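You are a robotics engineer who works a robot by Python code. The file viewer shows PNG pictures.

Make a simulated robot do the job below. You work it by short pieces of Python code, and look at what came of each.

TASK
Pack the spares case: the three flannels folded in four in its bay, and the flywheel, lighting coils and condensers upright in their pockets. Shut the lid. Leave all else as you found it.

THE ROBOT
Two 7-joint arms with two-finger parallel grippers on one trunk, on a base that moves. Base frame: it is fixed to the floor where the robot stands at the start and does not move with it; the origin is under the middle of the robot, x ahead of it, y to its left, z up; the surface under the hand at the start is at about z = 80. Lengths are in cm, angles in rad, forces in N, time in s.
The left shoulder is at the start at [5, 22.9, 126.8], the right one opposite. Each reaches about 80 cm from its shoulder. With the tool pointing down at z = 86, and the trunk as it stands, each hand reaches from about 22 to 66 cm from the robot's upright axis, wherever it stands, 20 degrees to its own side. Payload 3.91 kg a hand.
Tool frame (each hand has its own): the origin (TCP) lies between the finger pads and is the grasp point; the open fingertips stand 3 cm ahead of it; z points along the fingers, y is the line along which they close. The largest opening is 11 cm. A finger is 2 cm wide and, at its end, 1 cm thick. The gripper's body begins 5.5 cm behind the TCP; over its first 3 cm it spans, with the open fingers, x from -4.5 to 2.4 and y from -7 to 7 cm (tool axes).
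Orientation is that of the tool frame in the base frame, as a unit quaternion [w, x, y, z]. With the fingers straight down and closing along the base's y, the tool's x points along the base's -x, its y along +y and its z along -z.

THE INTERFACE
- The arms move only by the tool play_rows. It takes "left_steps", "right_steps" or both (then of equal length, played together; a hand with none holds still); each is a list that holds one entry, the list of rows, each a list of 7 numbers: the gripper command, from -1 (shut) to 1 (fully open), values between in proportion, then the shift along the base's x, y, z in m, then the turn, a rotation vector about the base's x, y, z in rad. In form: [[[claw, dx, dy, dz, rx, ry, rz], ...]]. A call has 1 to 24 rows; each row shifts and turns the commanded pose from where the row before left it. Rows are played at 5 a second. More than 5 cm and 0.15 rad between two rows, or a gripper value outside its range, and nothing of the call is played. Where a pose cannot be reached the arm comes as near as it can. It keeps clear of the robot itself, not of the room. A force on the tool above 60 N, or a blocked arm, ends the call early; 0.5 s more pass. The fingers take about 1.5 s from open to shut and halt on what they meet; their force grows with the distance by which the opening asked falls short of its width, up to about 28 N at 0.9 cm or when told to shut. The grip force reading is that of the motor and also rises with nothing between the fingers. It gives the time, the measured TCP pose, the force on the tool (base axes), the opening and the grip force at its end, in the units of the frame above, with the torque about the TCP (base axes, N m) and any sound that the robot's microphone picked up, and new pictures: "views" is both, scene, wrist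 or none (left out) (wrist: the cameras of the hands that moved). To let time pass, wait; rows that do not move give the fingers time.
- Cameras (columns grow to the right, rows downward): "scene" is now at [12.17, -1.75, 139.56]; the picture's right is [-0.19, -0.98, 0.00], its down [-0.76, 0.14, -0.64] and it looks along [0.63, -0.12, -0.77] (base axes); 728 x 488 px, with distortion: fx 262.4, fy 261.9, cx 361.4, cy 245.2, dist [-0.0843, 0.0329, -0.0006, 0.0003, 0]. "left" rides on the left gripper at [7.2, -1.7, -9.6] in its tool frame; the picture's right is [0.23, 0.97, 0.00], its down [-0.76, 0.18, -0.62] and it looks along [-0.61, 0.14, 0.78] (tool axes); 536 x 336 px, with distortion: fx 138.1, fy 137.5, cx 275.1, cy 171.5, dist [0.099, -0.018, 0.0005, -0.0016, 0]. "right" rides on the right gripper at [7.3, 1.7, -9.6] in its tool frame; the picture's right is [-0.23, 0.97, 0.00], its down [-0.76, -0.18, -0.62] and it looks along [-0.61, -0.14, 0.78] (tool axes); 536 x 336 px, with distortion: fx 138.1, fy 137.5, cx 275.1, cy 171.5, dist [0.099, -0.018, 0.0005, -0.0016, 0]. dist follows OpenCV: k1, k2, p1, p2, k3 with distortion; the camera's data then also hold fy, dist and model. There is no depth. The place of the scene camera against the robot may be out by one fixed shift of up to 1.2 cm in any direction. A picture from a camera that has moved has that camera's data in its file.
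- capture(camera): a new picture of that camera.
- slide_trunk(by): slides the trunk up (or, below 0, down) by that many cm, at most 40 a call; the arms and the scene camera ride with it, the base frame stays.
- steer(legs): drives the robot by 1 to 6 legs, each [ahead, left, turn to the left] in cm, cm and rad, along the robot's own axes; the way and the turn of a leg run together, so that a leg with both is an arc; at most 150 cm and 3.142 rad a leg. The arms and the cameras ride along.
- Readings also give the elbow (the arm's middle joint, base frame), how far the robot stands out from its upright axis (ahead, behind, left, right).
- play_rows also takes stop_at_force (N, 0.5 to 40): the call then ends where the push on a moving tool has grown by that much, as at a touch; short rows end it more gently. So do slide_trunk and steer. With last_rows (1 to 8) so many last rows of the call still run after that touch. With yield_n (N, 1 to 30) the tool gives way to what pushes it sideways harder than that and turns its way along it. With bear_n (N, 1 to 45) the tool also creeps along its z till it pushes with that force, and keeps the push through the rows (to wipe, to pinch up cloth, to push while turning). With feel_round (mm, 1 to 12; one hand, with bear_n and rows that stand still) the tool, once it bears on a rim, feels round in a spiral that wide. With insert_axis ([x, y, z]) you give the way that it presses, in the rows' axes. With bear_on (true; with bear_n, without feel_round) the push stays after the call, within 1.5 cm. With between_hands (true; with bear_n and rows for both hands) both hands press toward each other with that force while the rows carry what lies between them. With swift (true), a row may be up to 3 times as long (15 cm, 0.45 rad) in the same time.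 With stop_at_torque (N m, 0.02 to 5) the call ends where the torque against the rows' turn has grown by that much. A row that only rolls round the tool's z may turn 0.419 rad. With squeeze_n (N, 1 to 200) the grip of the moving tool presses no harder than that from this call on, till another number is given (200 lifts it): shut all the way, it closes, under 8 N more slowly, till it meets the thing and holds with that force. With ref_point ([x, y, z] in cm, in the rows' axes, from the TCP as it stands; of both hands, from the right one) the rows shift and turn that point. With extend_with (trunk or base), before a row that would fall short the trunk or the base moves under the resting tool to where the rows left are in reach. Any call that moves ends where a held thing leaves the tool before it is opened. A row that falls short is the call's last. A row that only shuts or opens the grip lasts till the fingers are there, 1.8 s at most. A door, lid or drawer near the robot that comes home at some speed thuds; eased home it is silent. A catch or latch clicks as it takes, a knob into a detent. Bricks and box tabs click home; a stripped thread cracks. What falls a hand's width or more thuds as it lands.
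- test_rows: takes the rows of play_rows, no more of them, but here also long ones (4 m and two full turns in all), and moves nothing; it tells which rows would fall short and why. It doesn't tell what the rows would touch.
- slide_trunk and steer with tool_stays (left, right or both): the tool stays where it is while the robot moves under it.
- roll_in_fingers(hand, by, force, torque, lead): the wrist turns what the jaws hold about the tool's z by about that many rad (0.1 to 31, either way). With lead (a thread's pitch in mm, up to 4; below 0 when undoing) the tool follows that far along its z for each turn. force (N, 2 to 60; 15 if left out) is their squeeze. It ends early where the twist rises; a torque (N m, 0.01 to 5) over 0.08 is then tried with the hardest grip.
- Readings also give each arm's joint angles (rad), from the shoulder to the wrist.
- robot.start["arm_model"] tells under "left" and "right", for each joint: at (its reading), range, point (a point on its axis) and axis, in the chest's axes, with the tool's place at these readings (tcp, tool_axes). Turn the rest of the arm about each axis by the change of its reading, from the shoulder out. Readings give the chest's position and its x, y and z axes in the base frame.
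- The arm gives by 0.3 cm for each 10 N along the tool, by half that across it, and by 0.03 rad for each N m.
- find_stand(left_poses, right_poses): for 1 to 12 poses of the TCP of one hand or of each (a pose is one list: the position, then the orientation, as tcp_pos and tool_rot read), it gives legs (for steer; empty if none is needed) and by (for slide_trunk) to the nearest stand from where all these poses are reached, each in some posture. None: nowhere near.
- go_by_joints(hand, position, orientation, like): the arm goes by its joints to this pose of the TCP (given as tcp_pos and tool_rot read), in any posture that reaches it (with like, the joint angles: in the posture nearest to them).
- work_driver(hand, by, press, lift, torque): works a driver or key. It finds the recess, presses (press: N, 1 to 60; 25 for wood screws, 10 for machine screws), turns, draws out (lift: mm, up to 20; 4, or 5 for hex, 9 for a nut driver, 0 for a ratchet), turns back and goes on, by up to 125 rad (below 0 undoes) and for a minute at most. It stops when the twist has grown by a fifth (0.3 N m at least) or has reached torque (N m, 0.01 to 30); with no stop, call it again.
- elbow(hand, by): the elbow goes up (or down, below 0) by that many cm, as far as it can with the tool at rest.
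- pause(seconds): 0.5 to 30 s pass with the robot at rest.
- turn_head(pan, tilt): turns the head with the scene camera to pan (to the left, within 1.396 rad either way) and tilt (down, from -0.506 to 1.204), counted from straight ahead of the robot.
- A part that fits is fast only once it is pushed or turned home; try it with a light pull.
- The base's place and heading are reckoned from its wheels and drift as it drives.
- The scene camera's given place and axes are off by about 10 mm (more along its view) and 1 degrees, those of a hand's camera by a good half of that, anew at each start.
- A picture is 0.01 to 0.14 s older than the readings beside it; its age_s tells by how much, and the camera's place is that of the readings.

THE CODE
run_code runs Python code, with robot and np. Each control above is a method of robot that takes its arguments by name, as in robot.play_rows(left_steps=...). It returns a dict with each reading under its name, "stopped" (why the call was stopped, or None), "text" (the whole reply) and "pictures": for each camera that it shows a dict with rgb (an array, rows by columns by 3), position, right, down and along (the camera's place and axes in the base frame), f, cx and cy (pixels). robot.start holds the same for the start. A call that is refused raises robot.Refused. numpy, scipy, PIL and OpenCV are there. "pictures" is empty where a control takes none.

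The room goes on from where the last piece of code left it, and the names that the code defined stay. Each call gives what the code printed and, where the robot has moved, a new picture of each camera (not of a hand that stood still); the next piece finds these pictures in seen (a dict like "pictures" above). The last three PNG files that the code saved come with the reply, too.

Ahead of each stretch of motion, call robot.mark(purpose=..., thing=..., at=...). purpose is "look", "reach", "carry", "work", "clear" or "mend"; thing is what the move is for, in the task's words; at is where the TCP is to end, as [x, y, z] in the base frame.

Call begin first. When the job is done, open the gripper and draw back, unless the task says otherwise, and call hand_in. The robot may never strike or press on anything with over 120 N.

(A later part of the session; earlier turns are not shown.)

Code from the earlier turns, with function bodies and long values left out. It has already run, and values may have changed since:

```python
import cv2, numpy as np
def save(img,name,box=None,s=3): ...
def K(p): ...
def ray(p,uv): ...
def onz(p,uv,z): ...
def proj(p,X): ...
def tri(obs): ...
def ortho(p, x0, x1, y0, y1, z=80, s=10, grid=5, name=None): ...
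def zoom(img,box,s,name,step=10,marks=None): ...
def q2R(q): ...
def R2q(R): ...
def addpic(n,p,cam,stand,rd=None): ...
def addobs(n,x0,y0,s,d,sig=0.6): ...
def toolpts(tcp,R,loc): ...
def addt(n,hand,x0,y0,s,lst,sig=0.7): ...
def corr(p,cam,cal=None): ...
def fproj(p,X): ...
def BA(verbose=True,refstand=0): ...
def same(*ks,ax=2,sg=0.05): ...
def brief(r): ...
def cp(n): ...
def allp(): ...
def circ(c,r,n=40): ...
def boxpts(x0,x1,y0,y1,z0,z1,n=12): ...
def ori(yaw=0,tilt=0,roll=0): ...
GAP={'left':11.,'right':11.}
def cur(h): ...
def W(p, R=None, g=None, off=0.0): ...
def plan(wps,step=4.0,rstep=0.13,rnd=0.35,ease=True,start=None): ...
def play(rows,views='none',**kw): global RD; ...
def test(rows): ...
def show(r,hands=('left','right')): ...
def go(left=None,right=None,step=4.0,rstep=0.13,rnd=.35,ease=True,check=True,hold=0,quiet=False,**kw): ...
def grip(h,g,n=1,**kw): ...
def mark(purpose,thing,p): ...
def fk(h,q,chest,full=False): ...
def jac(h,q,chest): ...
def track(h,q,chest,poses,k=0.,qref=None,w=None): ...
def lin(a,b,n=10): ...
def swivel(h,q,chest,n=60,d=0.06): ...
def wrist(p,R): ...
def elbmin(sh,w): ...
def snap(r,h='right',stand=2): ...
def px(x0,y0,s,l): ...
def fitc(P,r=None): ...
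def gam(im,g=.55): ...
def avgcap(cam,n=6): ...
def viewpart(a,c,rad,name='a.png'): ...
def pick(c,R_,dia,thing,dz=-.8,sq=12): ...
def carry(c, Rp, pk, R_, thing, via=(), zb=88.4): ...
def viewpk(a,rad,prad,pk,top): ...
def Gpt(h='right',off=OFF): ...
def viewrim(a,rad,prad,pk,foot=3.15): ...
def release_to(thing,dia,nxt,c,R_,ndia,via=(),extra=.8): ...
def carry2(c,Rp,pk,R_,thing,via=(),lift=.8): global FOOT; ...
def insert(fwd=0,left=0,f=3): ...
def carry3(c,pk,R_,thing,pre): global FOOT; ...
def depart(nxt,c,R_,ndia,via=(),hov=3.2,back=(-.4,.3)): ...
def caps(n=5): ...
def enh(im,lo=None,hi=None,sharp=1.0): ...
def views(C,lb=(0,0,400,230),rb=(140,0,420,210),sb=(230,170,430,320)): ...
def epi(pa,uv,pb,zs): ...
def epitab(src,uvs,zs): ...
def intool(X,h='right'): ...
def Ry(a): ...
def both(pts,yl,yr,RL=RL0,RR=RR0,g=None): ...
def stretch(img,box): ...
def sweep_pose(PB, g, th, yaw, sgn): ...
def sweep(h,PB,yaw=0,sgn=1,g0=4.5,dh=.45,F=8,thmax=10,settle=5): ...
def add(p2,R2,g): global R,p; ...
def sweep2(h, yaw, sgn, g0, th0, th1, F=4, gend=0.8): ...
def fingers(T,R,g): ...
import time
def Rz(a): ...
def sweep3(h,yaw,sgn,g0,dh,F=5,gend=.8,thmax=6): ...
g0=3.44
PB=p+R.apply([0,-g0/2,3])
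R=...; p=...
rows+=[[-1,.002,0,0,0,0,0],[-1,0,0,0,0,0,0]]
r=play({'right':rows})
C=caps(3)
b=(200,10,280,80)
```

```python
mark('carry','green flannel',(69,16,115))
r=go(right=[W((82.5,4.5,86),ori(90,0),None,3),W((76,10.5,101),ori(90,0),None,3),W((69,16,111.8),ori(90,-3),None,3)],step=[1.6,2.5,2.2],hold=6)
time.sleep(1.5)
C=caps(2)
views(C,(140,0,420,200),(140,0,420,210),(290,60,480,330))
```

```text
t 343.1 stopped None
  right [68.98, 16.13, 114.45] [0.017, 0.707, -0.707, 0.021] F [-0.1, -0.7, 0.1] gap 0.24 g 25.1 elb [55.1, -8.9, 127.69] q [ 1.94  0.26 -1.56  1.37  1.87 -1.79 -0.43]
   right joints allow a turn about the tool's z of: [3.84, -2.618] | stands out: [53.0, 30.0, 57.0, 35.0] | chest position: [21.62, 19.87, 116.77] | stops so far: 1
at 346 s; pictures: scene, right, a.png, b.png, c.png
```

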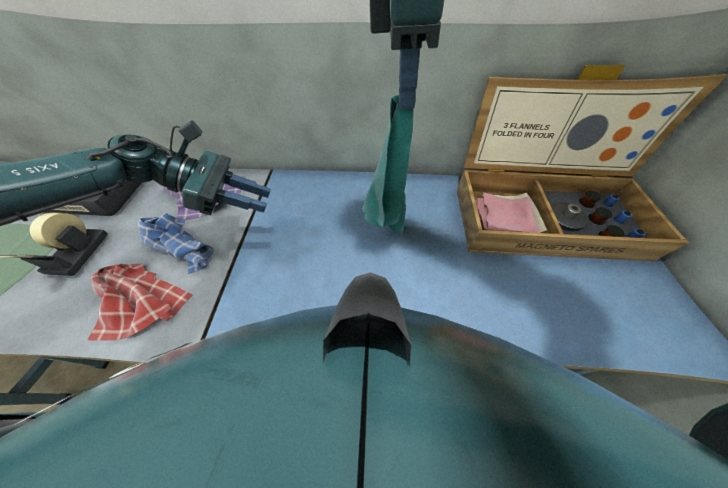

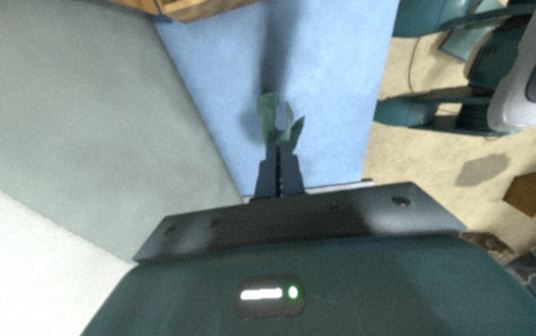

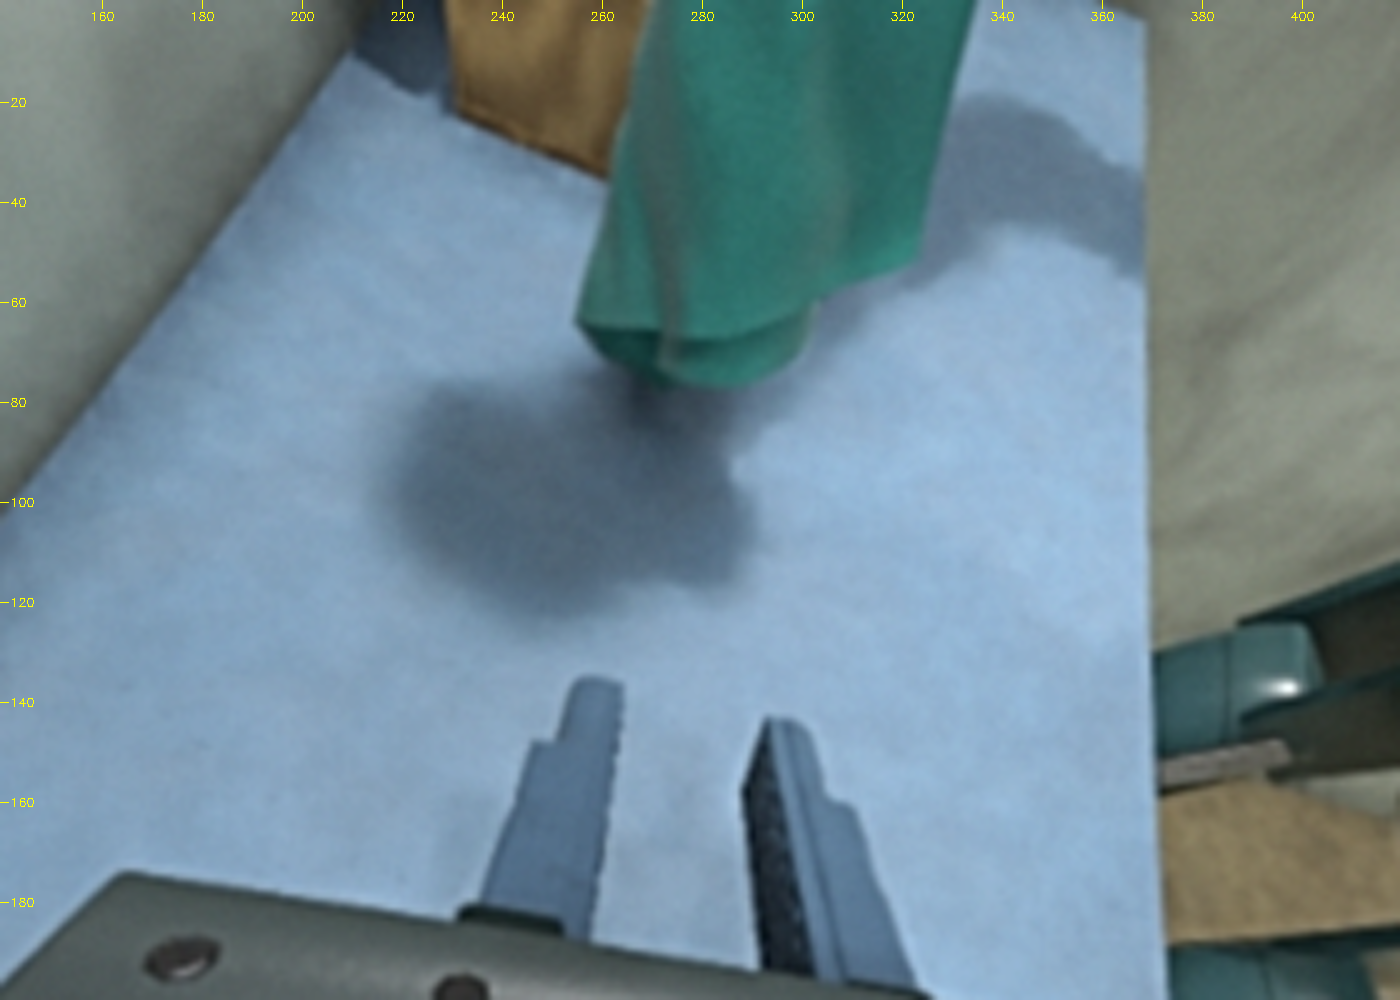

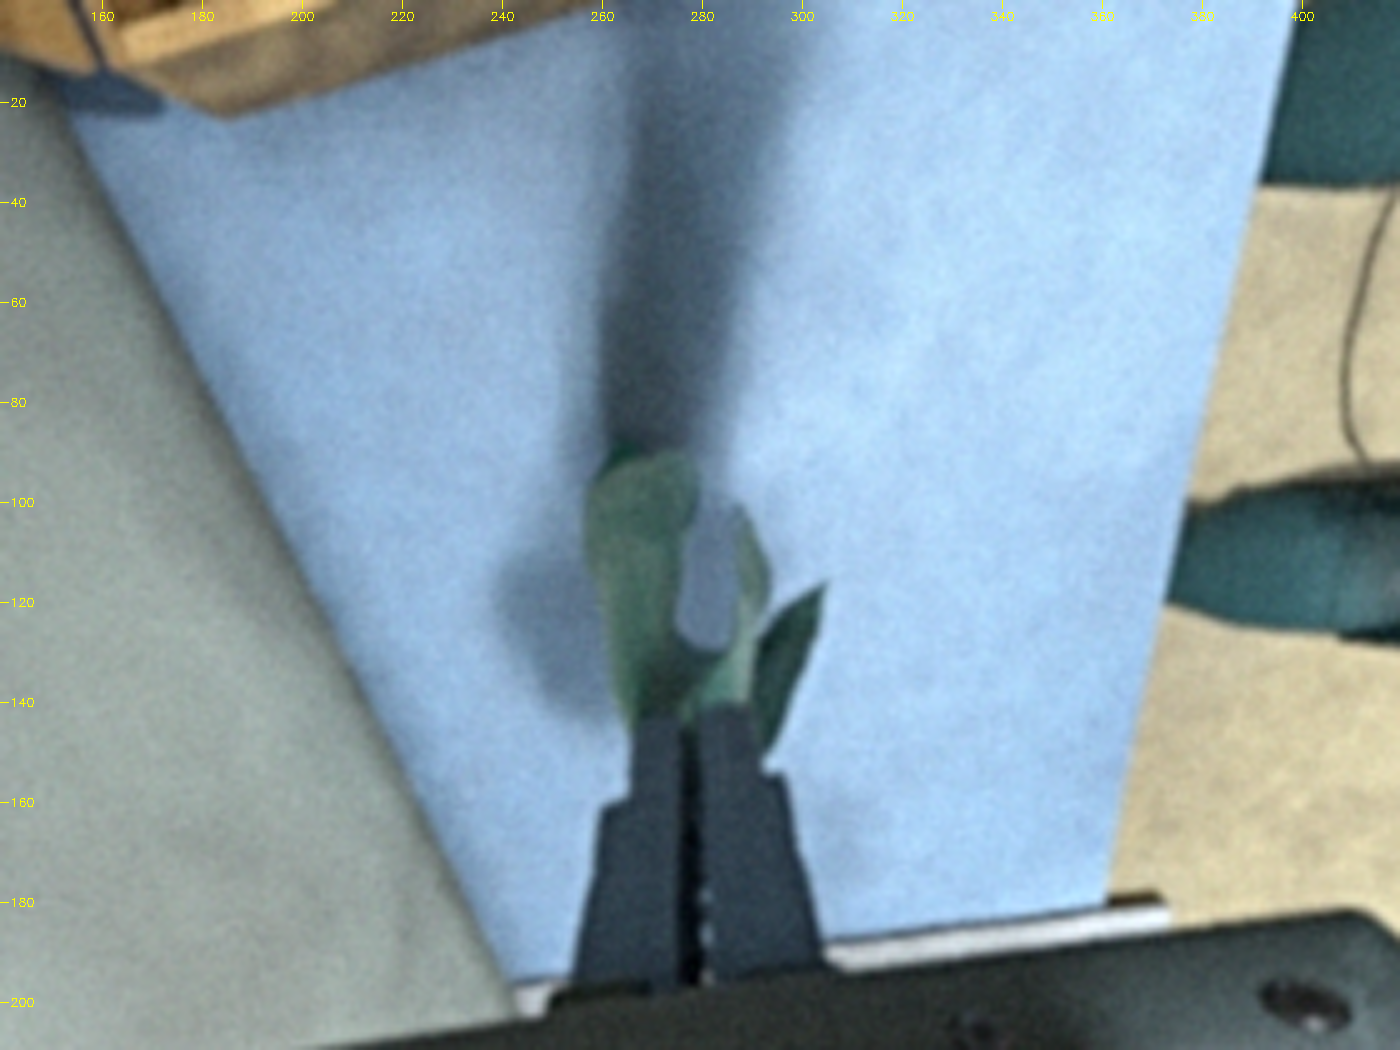

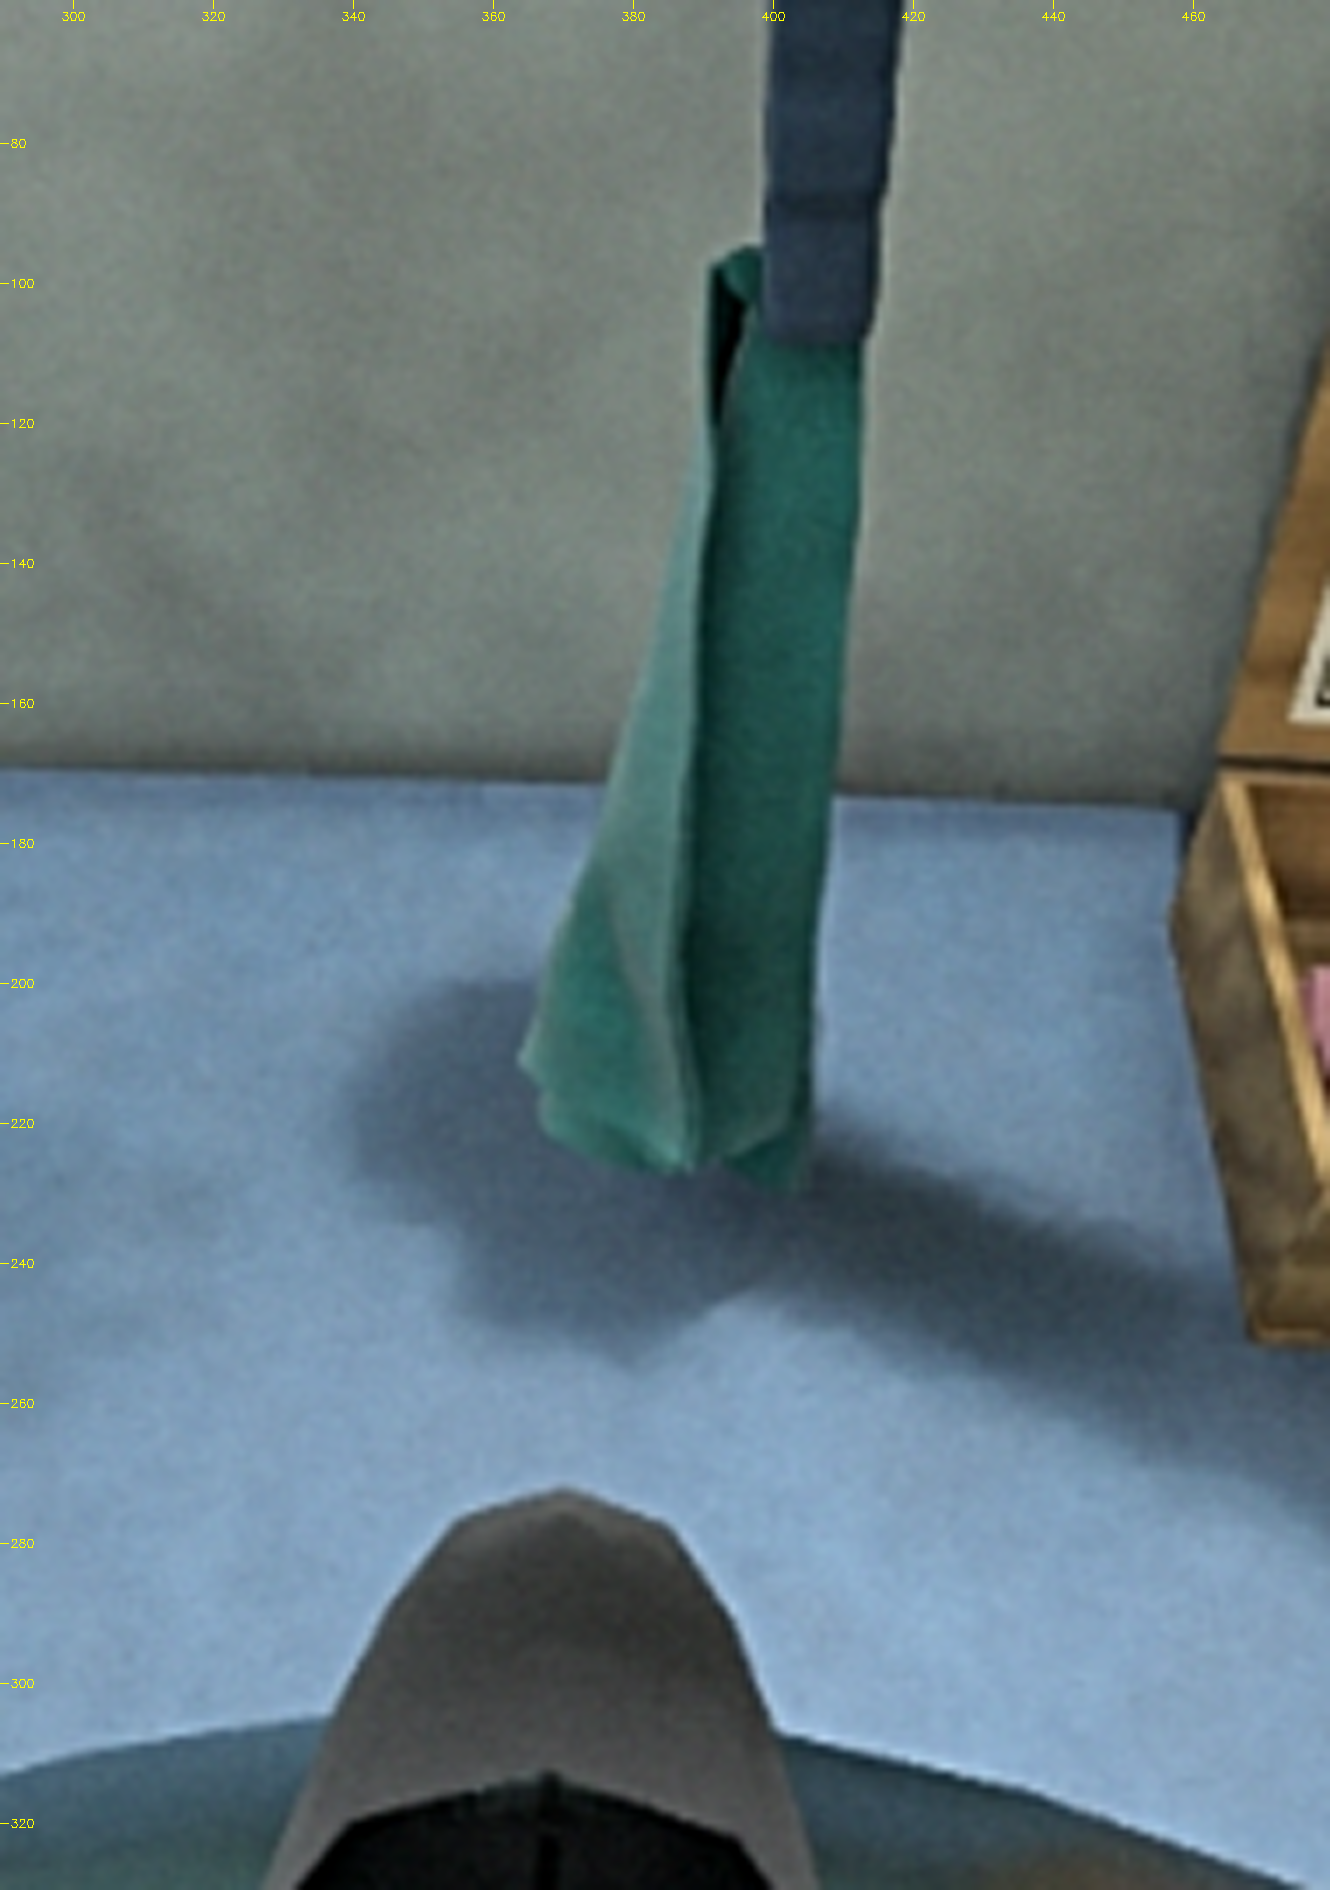

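```python
C=caps(2)
X,e=tri([(C['scene'],(388,226.5)),(C['left'],(323,51)),(C['right'],(305,115))]);print(X,e,np.linalg.norm(X-Gpt('right',3)))
for uv in [(313,56),(303,60),(290,65),(270,66),(256,64),(327,30),(333,5)]:
    print(uv)
    for y in (15,17,19,21):
        P=C['left']['position'];Y=onz(C['left'],uv,85);Y=P+(Y-P)*(y-P[1])/(Y[1]-P[1]);print('  ',np.round(Y,1),np.round(fproj(C['scene'],Y),0),np.round(fproj(C['right'],Y),0))
b=(250,80,320,165);zoom(gam(enh(C['right']['rgb'],sharp=.5)),b,12,'a.png',10)
b=(355,185,415,240);zoom(gam(enh(C['scene']['rgb'],sharp=.5)),b,18,'b.png',5)
```

```text
[63.873 18.033 91.04 ] [0.7708233447439559, 0.30872319295977413, 0.6436767129711486] 21.148388283390954
(313, 56)
   [64.7 15.  88. ] [[399. 234.]] [[298.  95.]]
   [65. 17. 89.] [[389. 229.]] [[298. 106.]]
   [65.2 19.  90.1] [[379. 225.]] [[299. 117.]]
   [65.5 21.  91.1] [[368. 220.]] [[299. 127.]]
(303, 60)
   [66.4 15.  86.8] [[398. 231.]] [[290.  96.]]
   [66.5 17.  87.9] [[388. 227.]] [[291. 107.]]
   [66.7 19.  89. ] [[379. 222.]] [[292. 117.]]
   [66.8 21.  90.2] [[368. 218.]] [[293. 127.]]
(290, 65)
   [68.7 15.  85.1] [[397. 227.]] [[281.  98.]]
   [68.7 17.  86.4] [[388. 223.]] [[282. 108.]]
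   [68.7 19.  87.6] [[378. 219.]] [[284. 117.]]
   [68.7 21.  88.8] [[369. 215.]] [[285. 127.]]
(270, 66)
   [73.  15.  83.6] [[396. 217.]] [[264. 101.]]
   [72.7 17.  84.9] [[387. 214.]] [[267. 110.]]
   [72.5 19.  86.2] [[378. 210.]] [[270. 119.]]
   [72.3 21.  87.5] [[369. 207.]] [[272. 128.]]
(256, 64)
   [76.2 15.  82.9] [[395. 209.]] [[253. 103.]]
   [75.7 17.  84.3] [[387. 206.]] [[256. 112.]]
   [75.3 19.  85.6] [[379. 203.]] [[260. 121.]]
   [74.9 21.  87. ] [[370. 200.]] [[263. 130.]]
(327, 30)
   [64.1 15.  92. ] [[401. 223.]] [[303.  97.]]
   [64.4 17.  92.8] [[390. 219.]] [[303. 109.]]
   [64.7 19.  93.6] [[379. 214.]] [[303. 120.]]
   [64.9 21.  94.4] [[368. 210.]] [[303. 131.]]
(333, 5)
   [64.7 15.  94.7] [[402. 211.]] [[302. 100.]]
   [64.9 17.  95.3] [[391. 207.]] [[302. 113.]]
   [65.2 19.  96. ] [[380. 203.]] [[302. 125.]]
   [65.4 21.  96.6] [[368. 199.]] [[302. 136.]]
at 347 s; pictures: a.png, b.png
```

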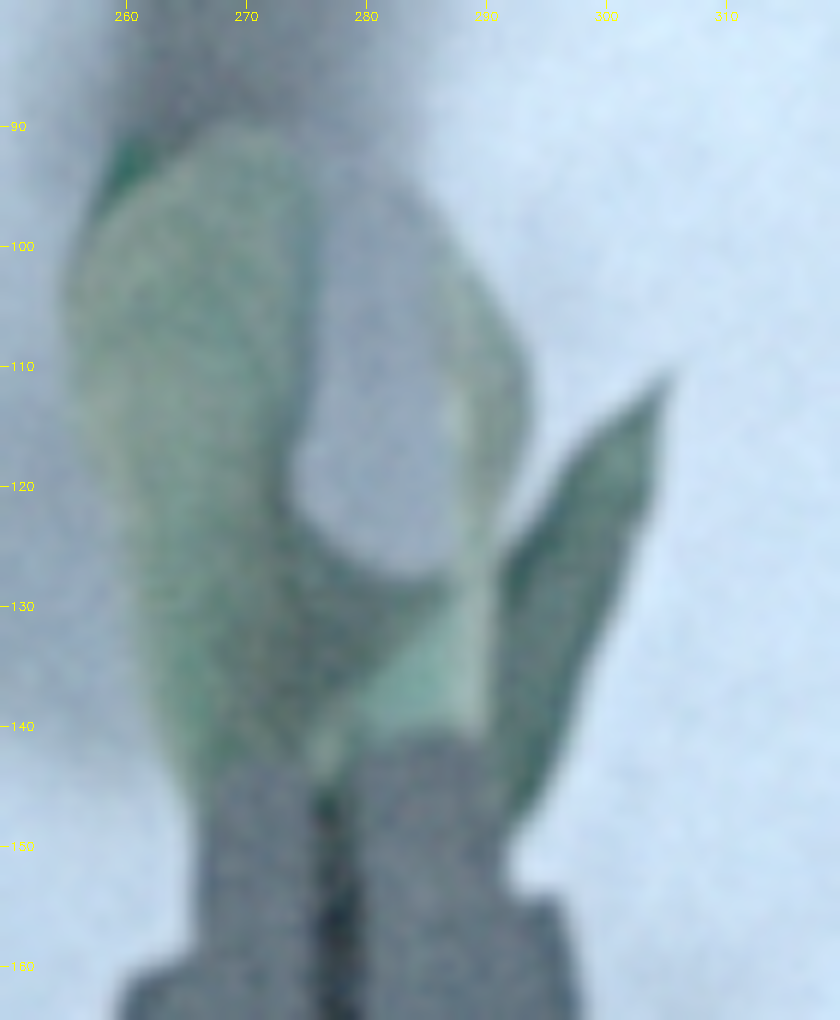

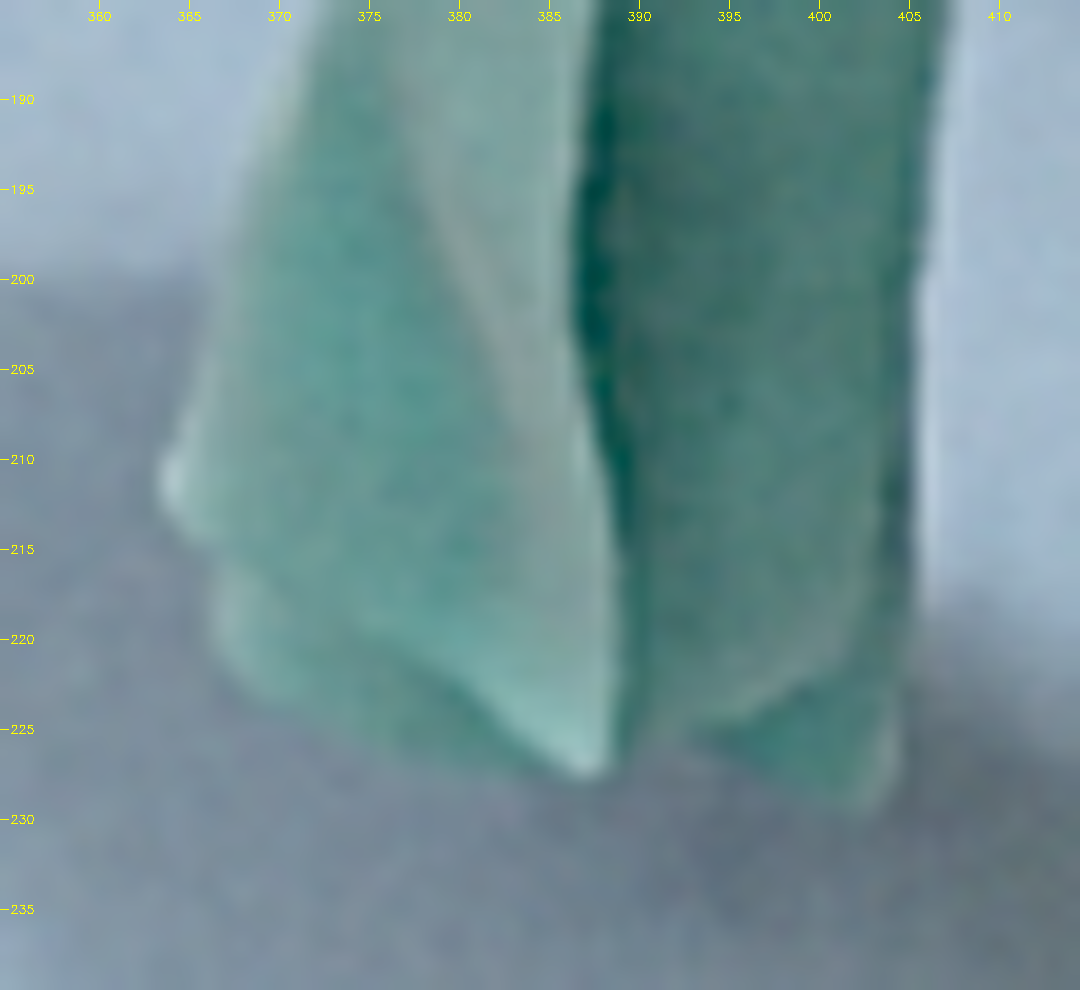

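```python
Rg=ori(122,-69);d=Rg.apply([0,0,1]);u=Rg.apply([1,0,0]);print(d,u)
Xc=np.array([70.3,21.25,90.8]);Tp=Xc+1.7*d+.55*u
mark('reach','green flannel',Tp-9.5*d)
r=go(right=[W(Gpt('right',3),ori(2,-3),None,3)],left=[W(Tp-6.5*d,Rg,2.6,3)],step=2,rstep=.085,hold=6)
time.sleep(1.9)
C=caps(1)
b=(220,30,360,200);zoom(gam(enh(C['left']['rgb'],sharp=.5)),b,7,'a.png',10,marks=[fproj(C['left'],Xc)])
b=(240,70,330,165);zoom(gam(enh(C['right']['rgb'],sharp=.5)),b,11,'b.png',10,marks=[fproj(C['right'],Xc)])
b=(325,160,425,250);zoom(gam(enh(C['scene']['rgb'],sharp=.5)),b,12,'c.png',10,marks=[fproj(C['scene'],Xc)])
```

```text
[ 0.495 -0.792 -0.358] [ 0.19  -0.304  0.934]
t 352.5 stopped None
  left [66.63, 27.27, 94.09] [0.273, 0.722, -0.399, 0.495] F [0.4, 0.2, 1.3] gap 2.55 g 0.1 elb [46.51, 66.6, 114.99] q [ 1.53  0.93 -2.1   2.08 -0.73 -0.22 -1.07]
  right [69.18, 15.94, 114.5] [-0.028, -0.019, 0.999, 0.0] F [0.3, -0.2, -0.2] gap 0.24 g 24.4 elb [54.2, -9.21, 129.71] q [ 2.02  0.26 -1.69  1.33  2.04 -1.7   1.03]
   left joints allow a turn about the tool's z of: [2.443, -6.283] | right joints allow a turn about the tool's z of: [2.443, -4.014] | stands out: [54.0, 30.0, 54.0, 36.0] | chest position: [21.62, 19.87, 116.78] | stops so far: 1
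at 354 s; pictures: scene, right, left, a.png, b.png, c.png
```

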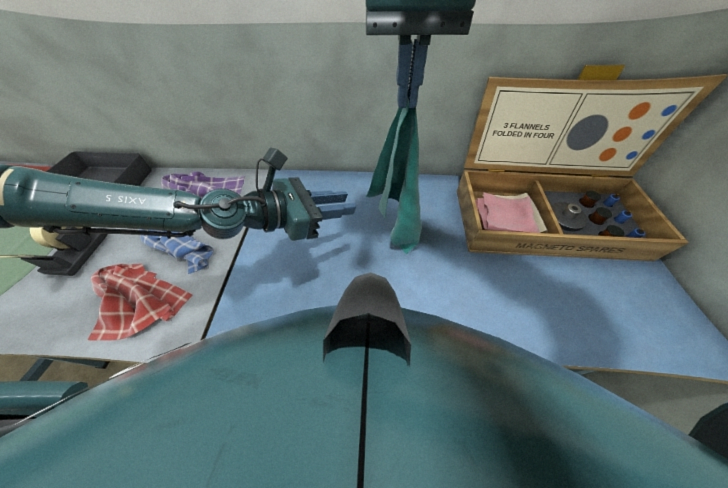

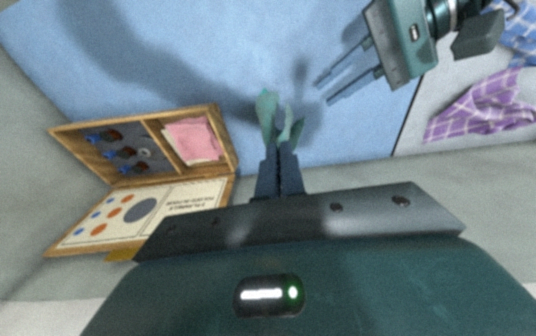

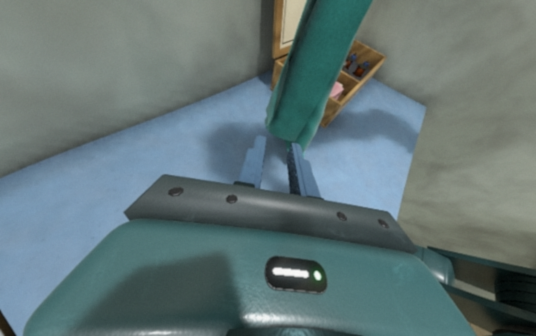

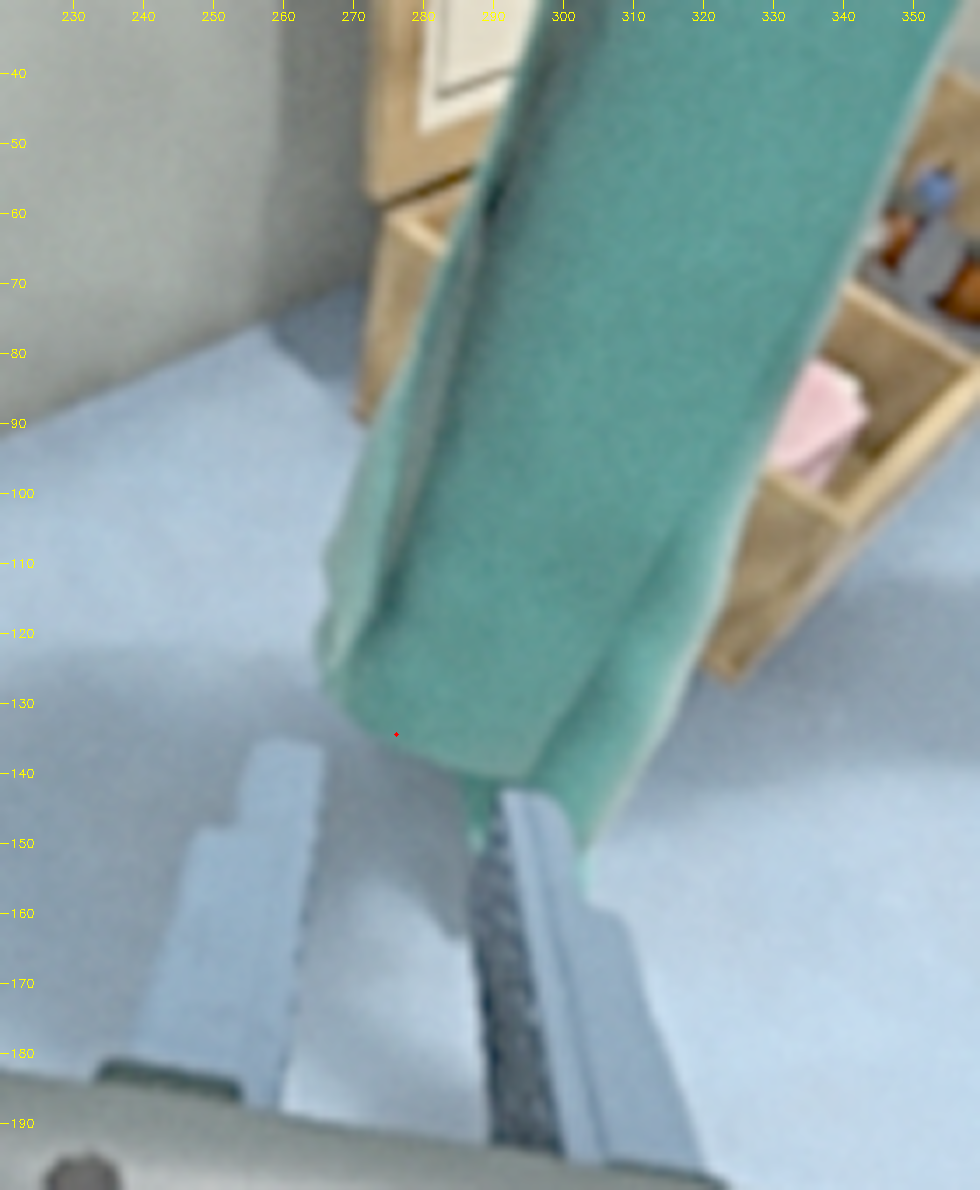

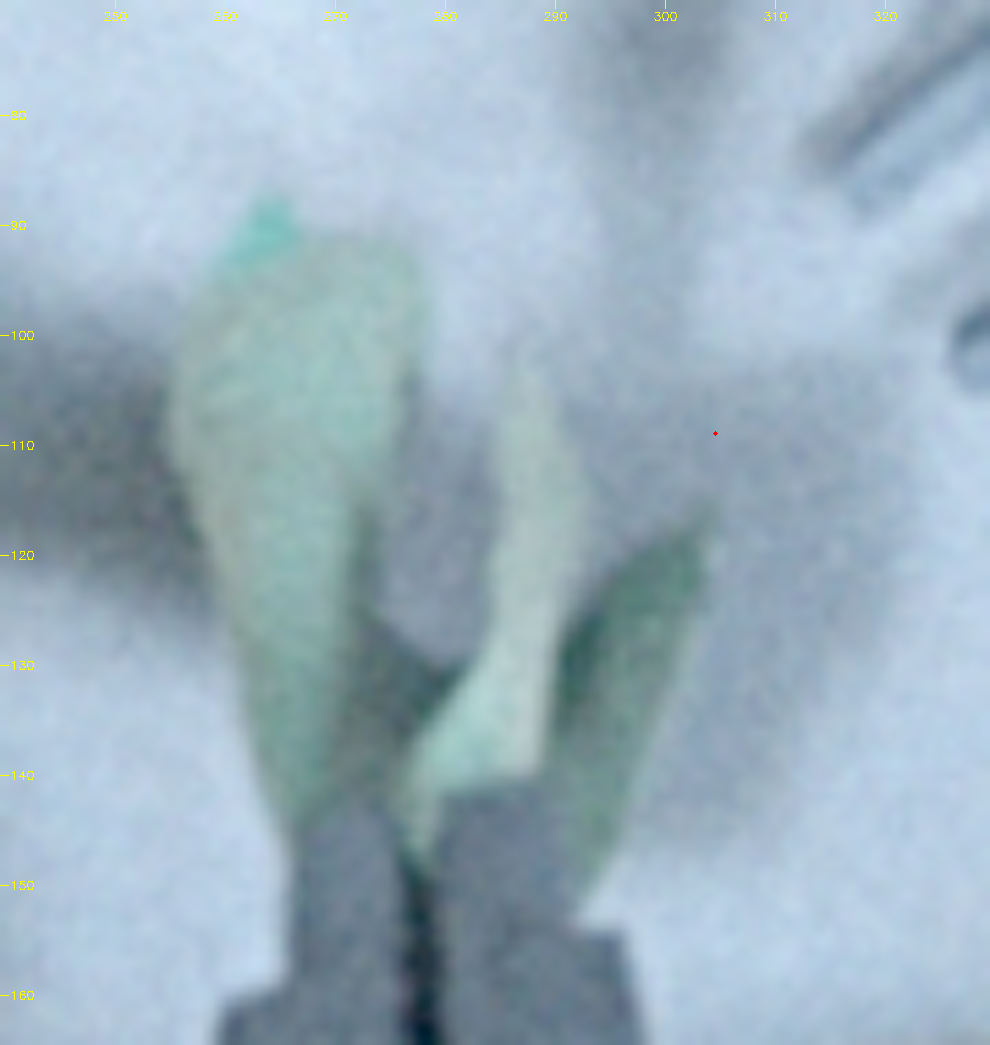

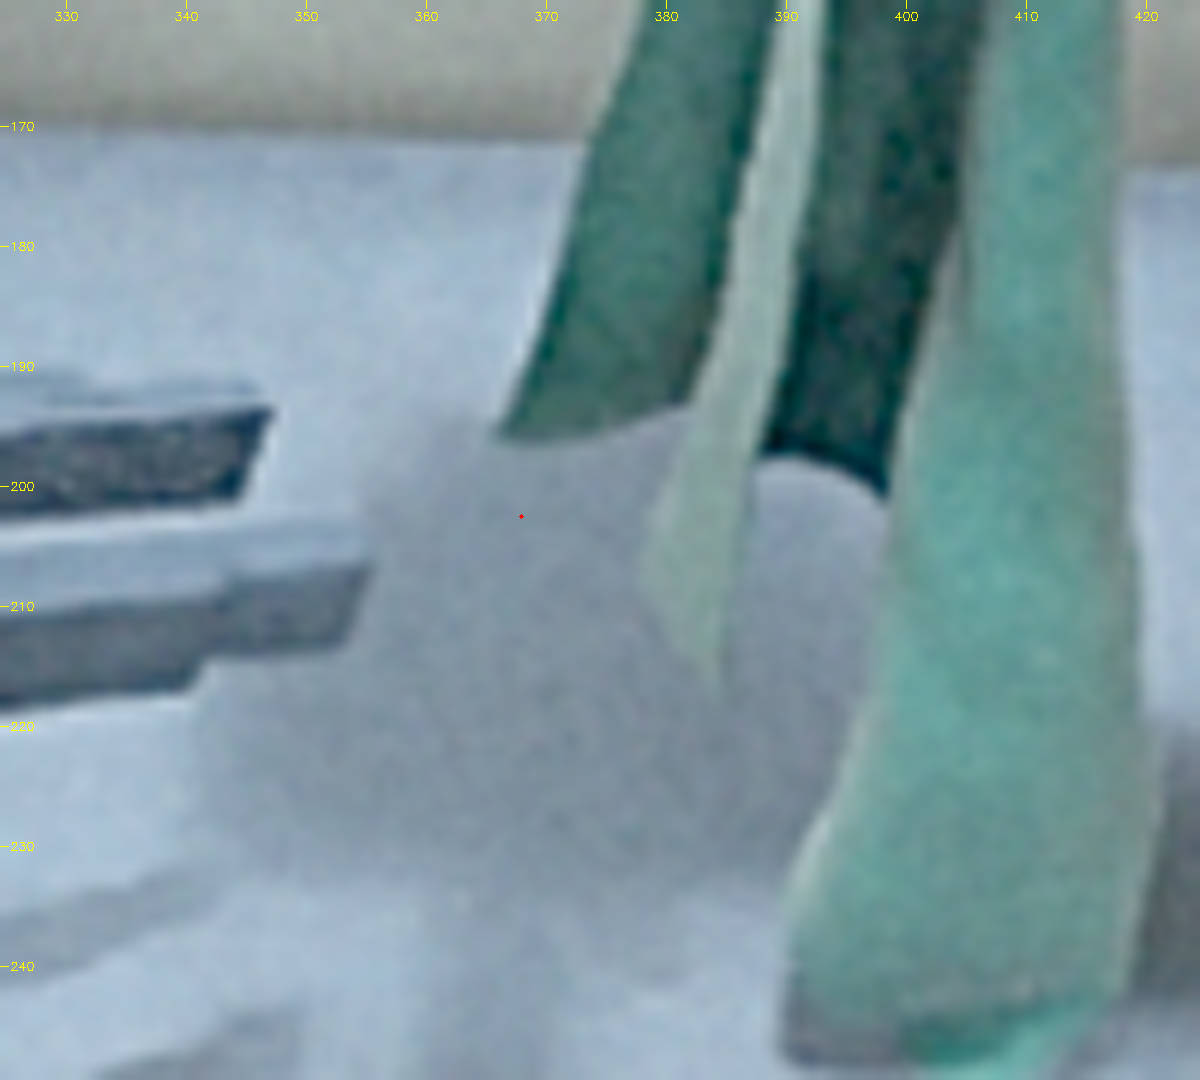

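```python
time.sleep(2)
C=caps(2)
b=(245,85,305,155);zoom(gam(enh(C['left']['rgb'],sharp=.6)),b,14,'a.png',5)
b=(275,95,325,145);zoom(enh(C['right']['rgb'],sharp=.5),b,18,'b.png',5)
b=(340,170,400,225);zoom(enh(C['scene']['rgb'],sharp=.5),b,16,'c.png',5)
for s in ([(C['scene'],(366,195.7)),(C['right'],(305,115))],[(C['scene'],(366,195.7)),(C['left'],(267,126))]):
    X,e=tri(s);print(X,e,fproj(C['left'],X),fproj(C['right'],X))
```

```text
[71.429 21.44  91.525] [0.2392515711303303, 0.23925157113033707] [[269.668 126.178]] [[306.115 114.934]]
[71.665 21.665 91.436] [0.06064262509450203, 0.06064262509450781] [[267.103 126.486]] [[307.14  115.741]]
at 354 s; pictures: a.png, b.png, c.png
```

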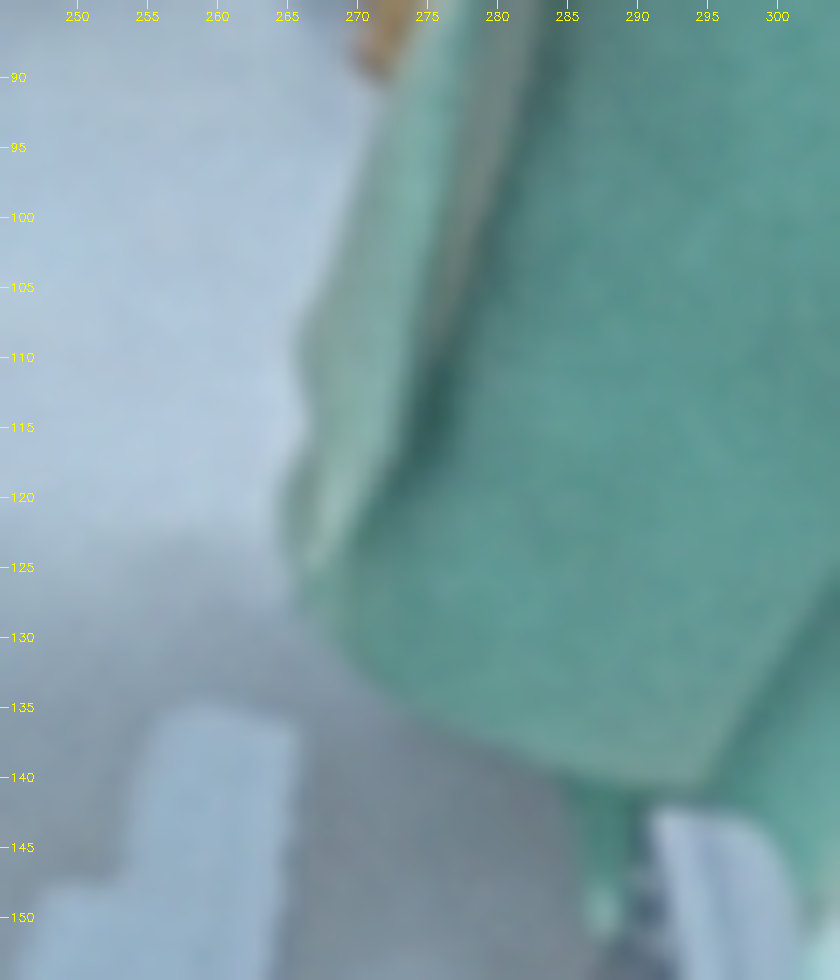

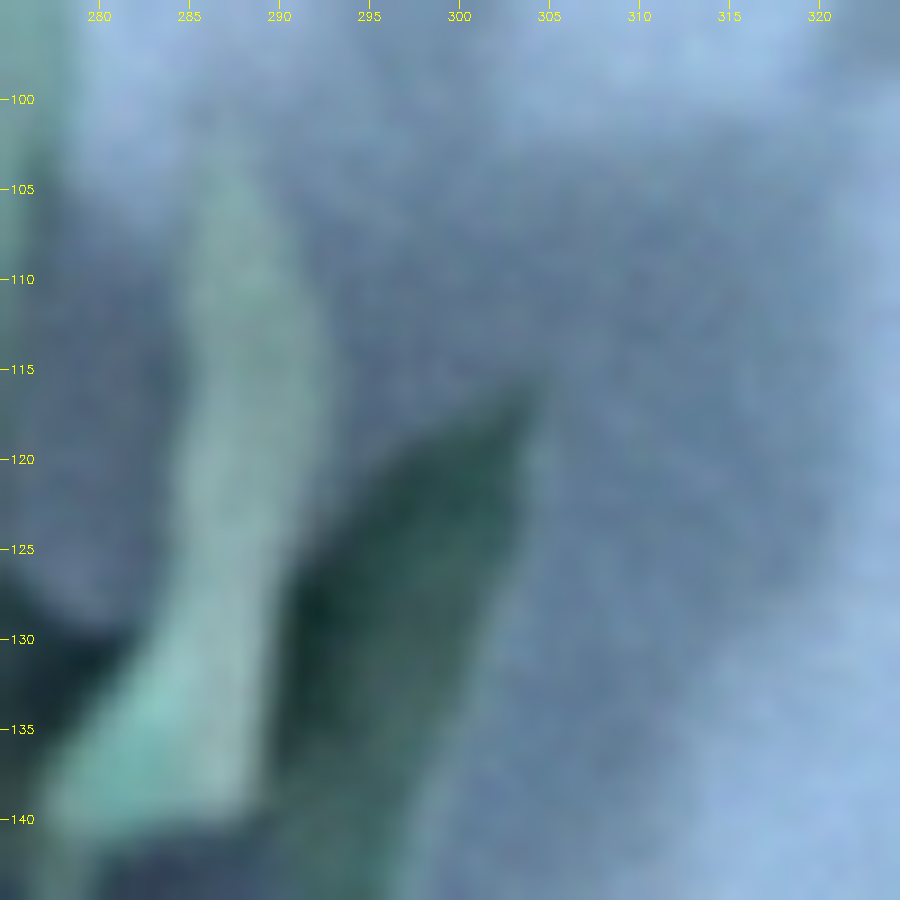

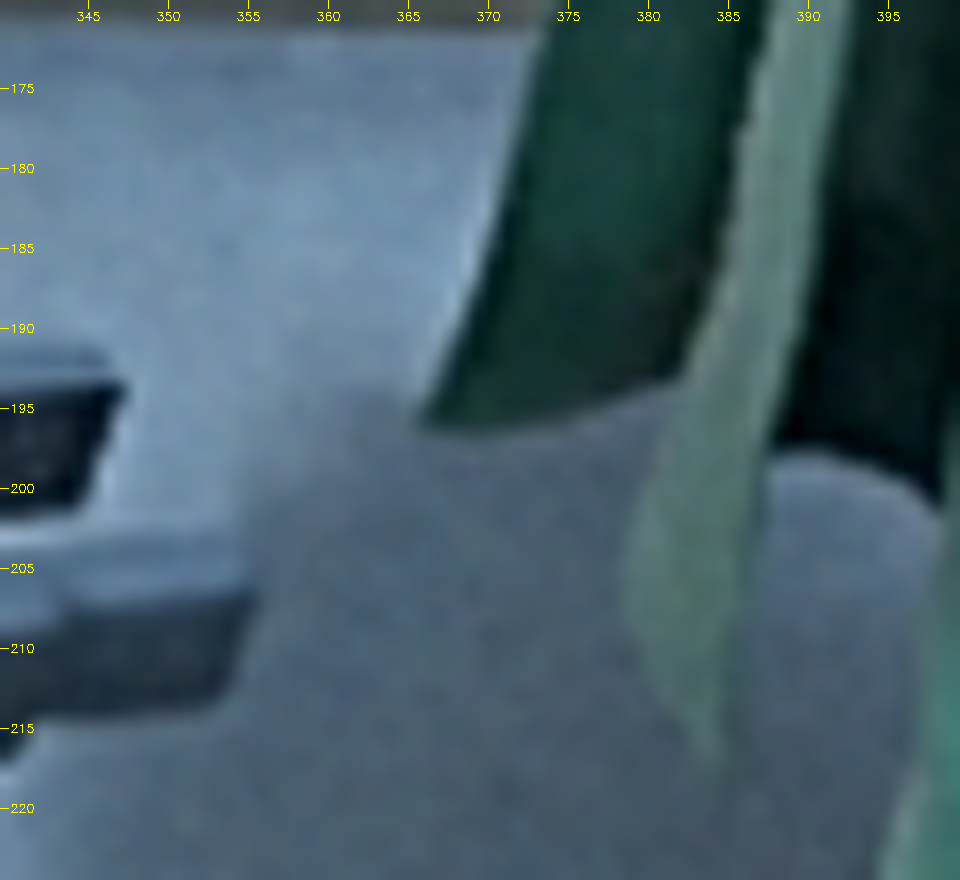

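```python
print(cur('left'),cur('right'),GAP)
C=caps(3)
from PIL import Image
for k in C:
    Image.fromarray(C[k]['rgb']).resize((C[k]['rgb'].shape[1]*2,C[k]['rgb'].shape[0]*2),Image.LANCZOS).save(f'/tmp/{k}.png')
```

```text
(array([66.63, 27.27, 94.09]), Rotation.from_matrix(array([[ 0.192, -0.846,  0.497],
                            [-0.306, -0.533, -0.789],
                            [ 0.933, -0.001, -0.361]]))) (array([ 69.18,  15.94, 114.5 ]), Rotation.from_matrix(array([[-0.998, -0.038, -0.056],
                            [-0.038,  0.999, -0.001],
                            [ 0.056,  0.001, -0.998]]))) {'left': 2.5999999999999996, 'right': 0.0}
at 354 s; pictures: scene.png, left.png, right.png
```

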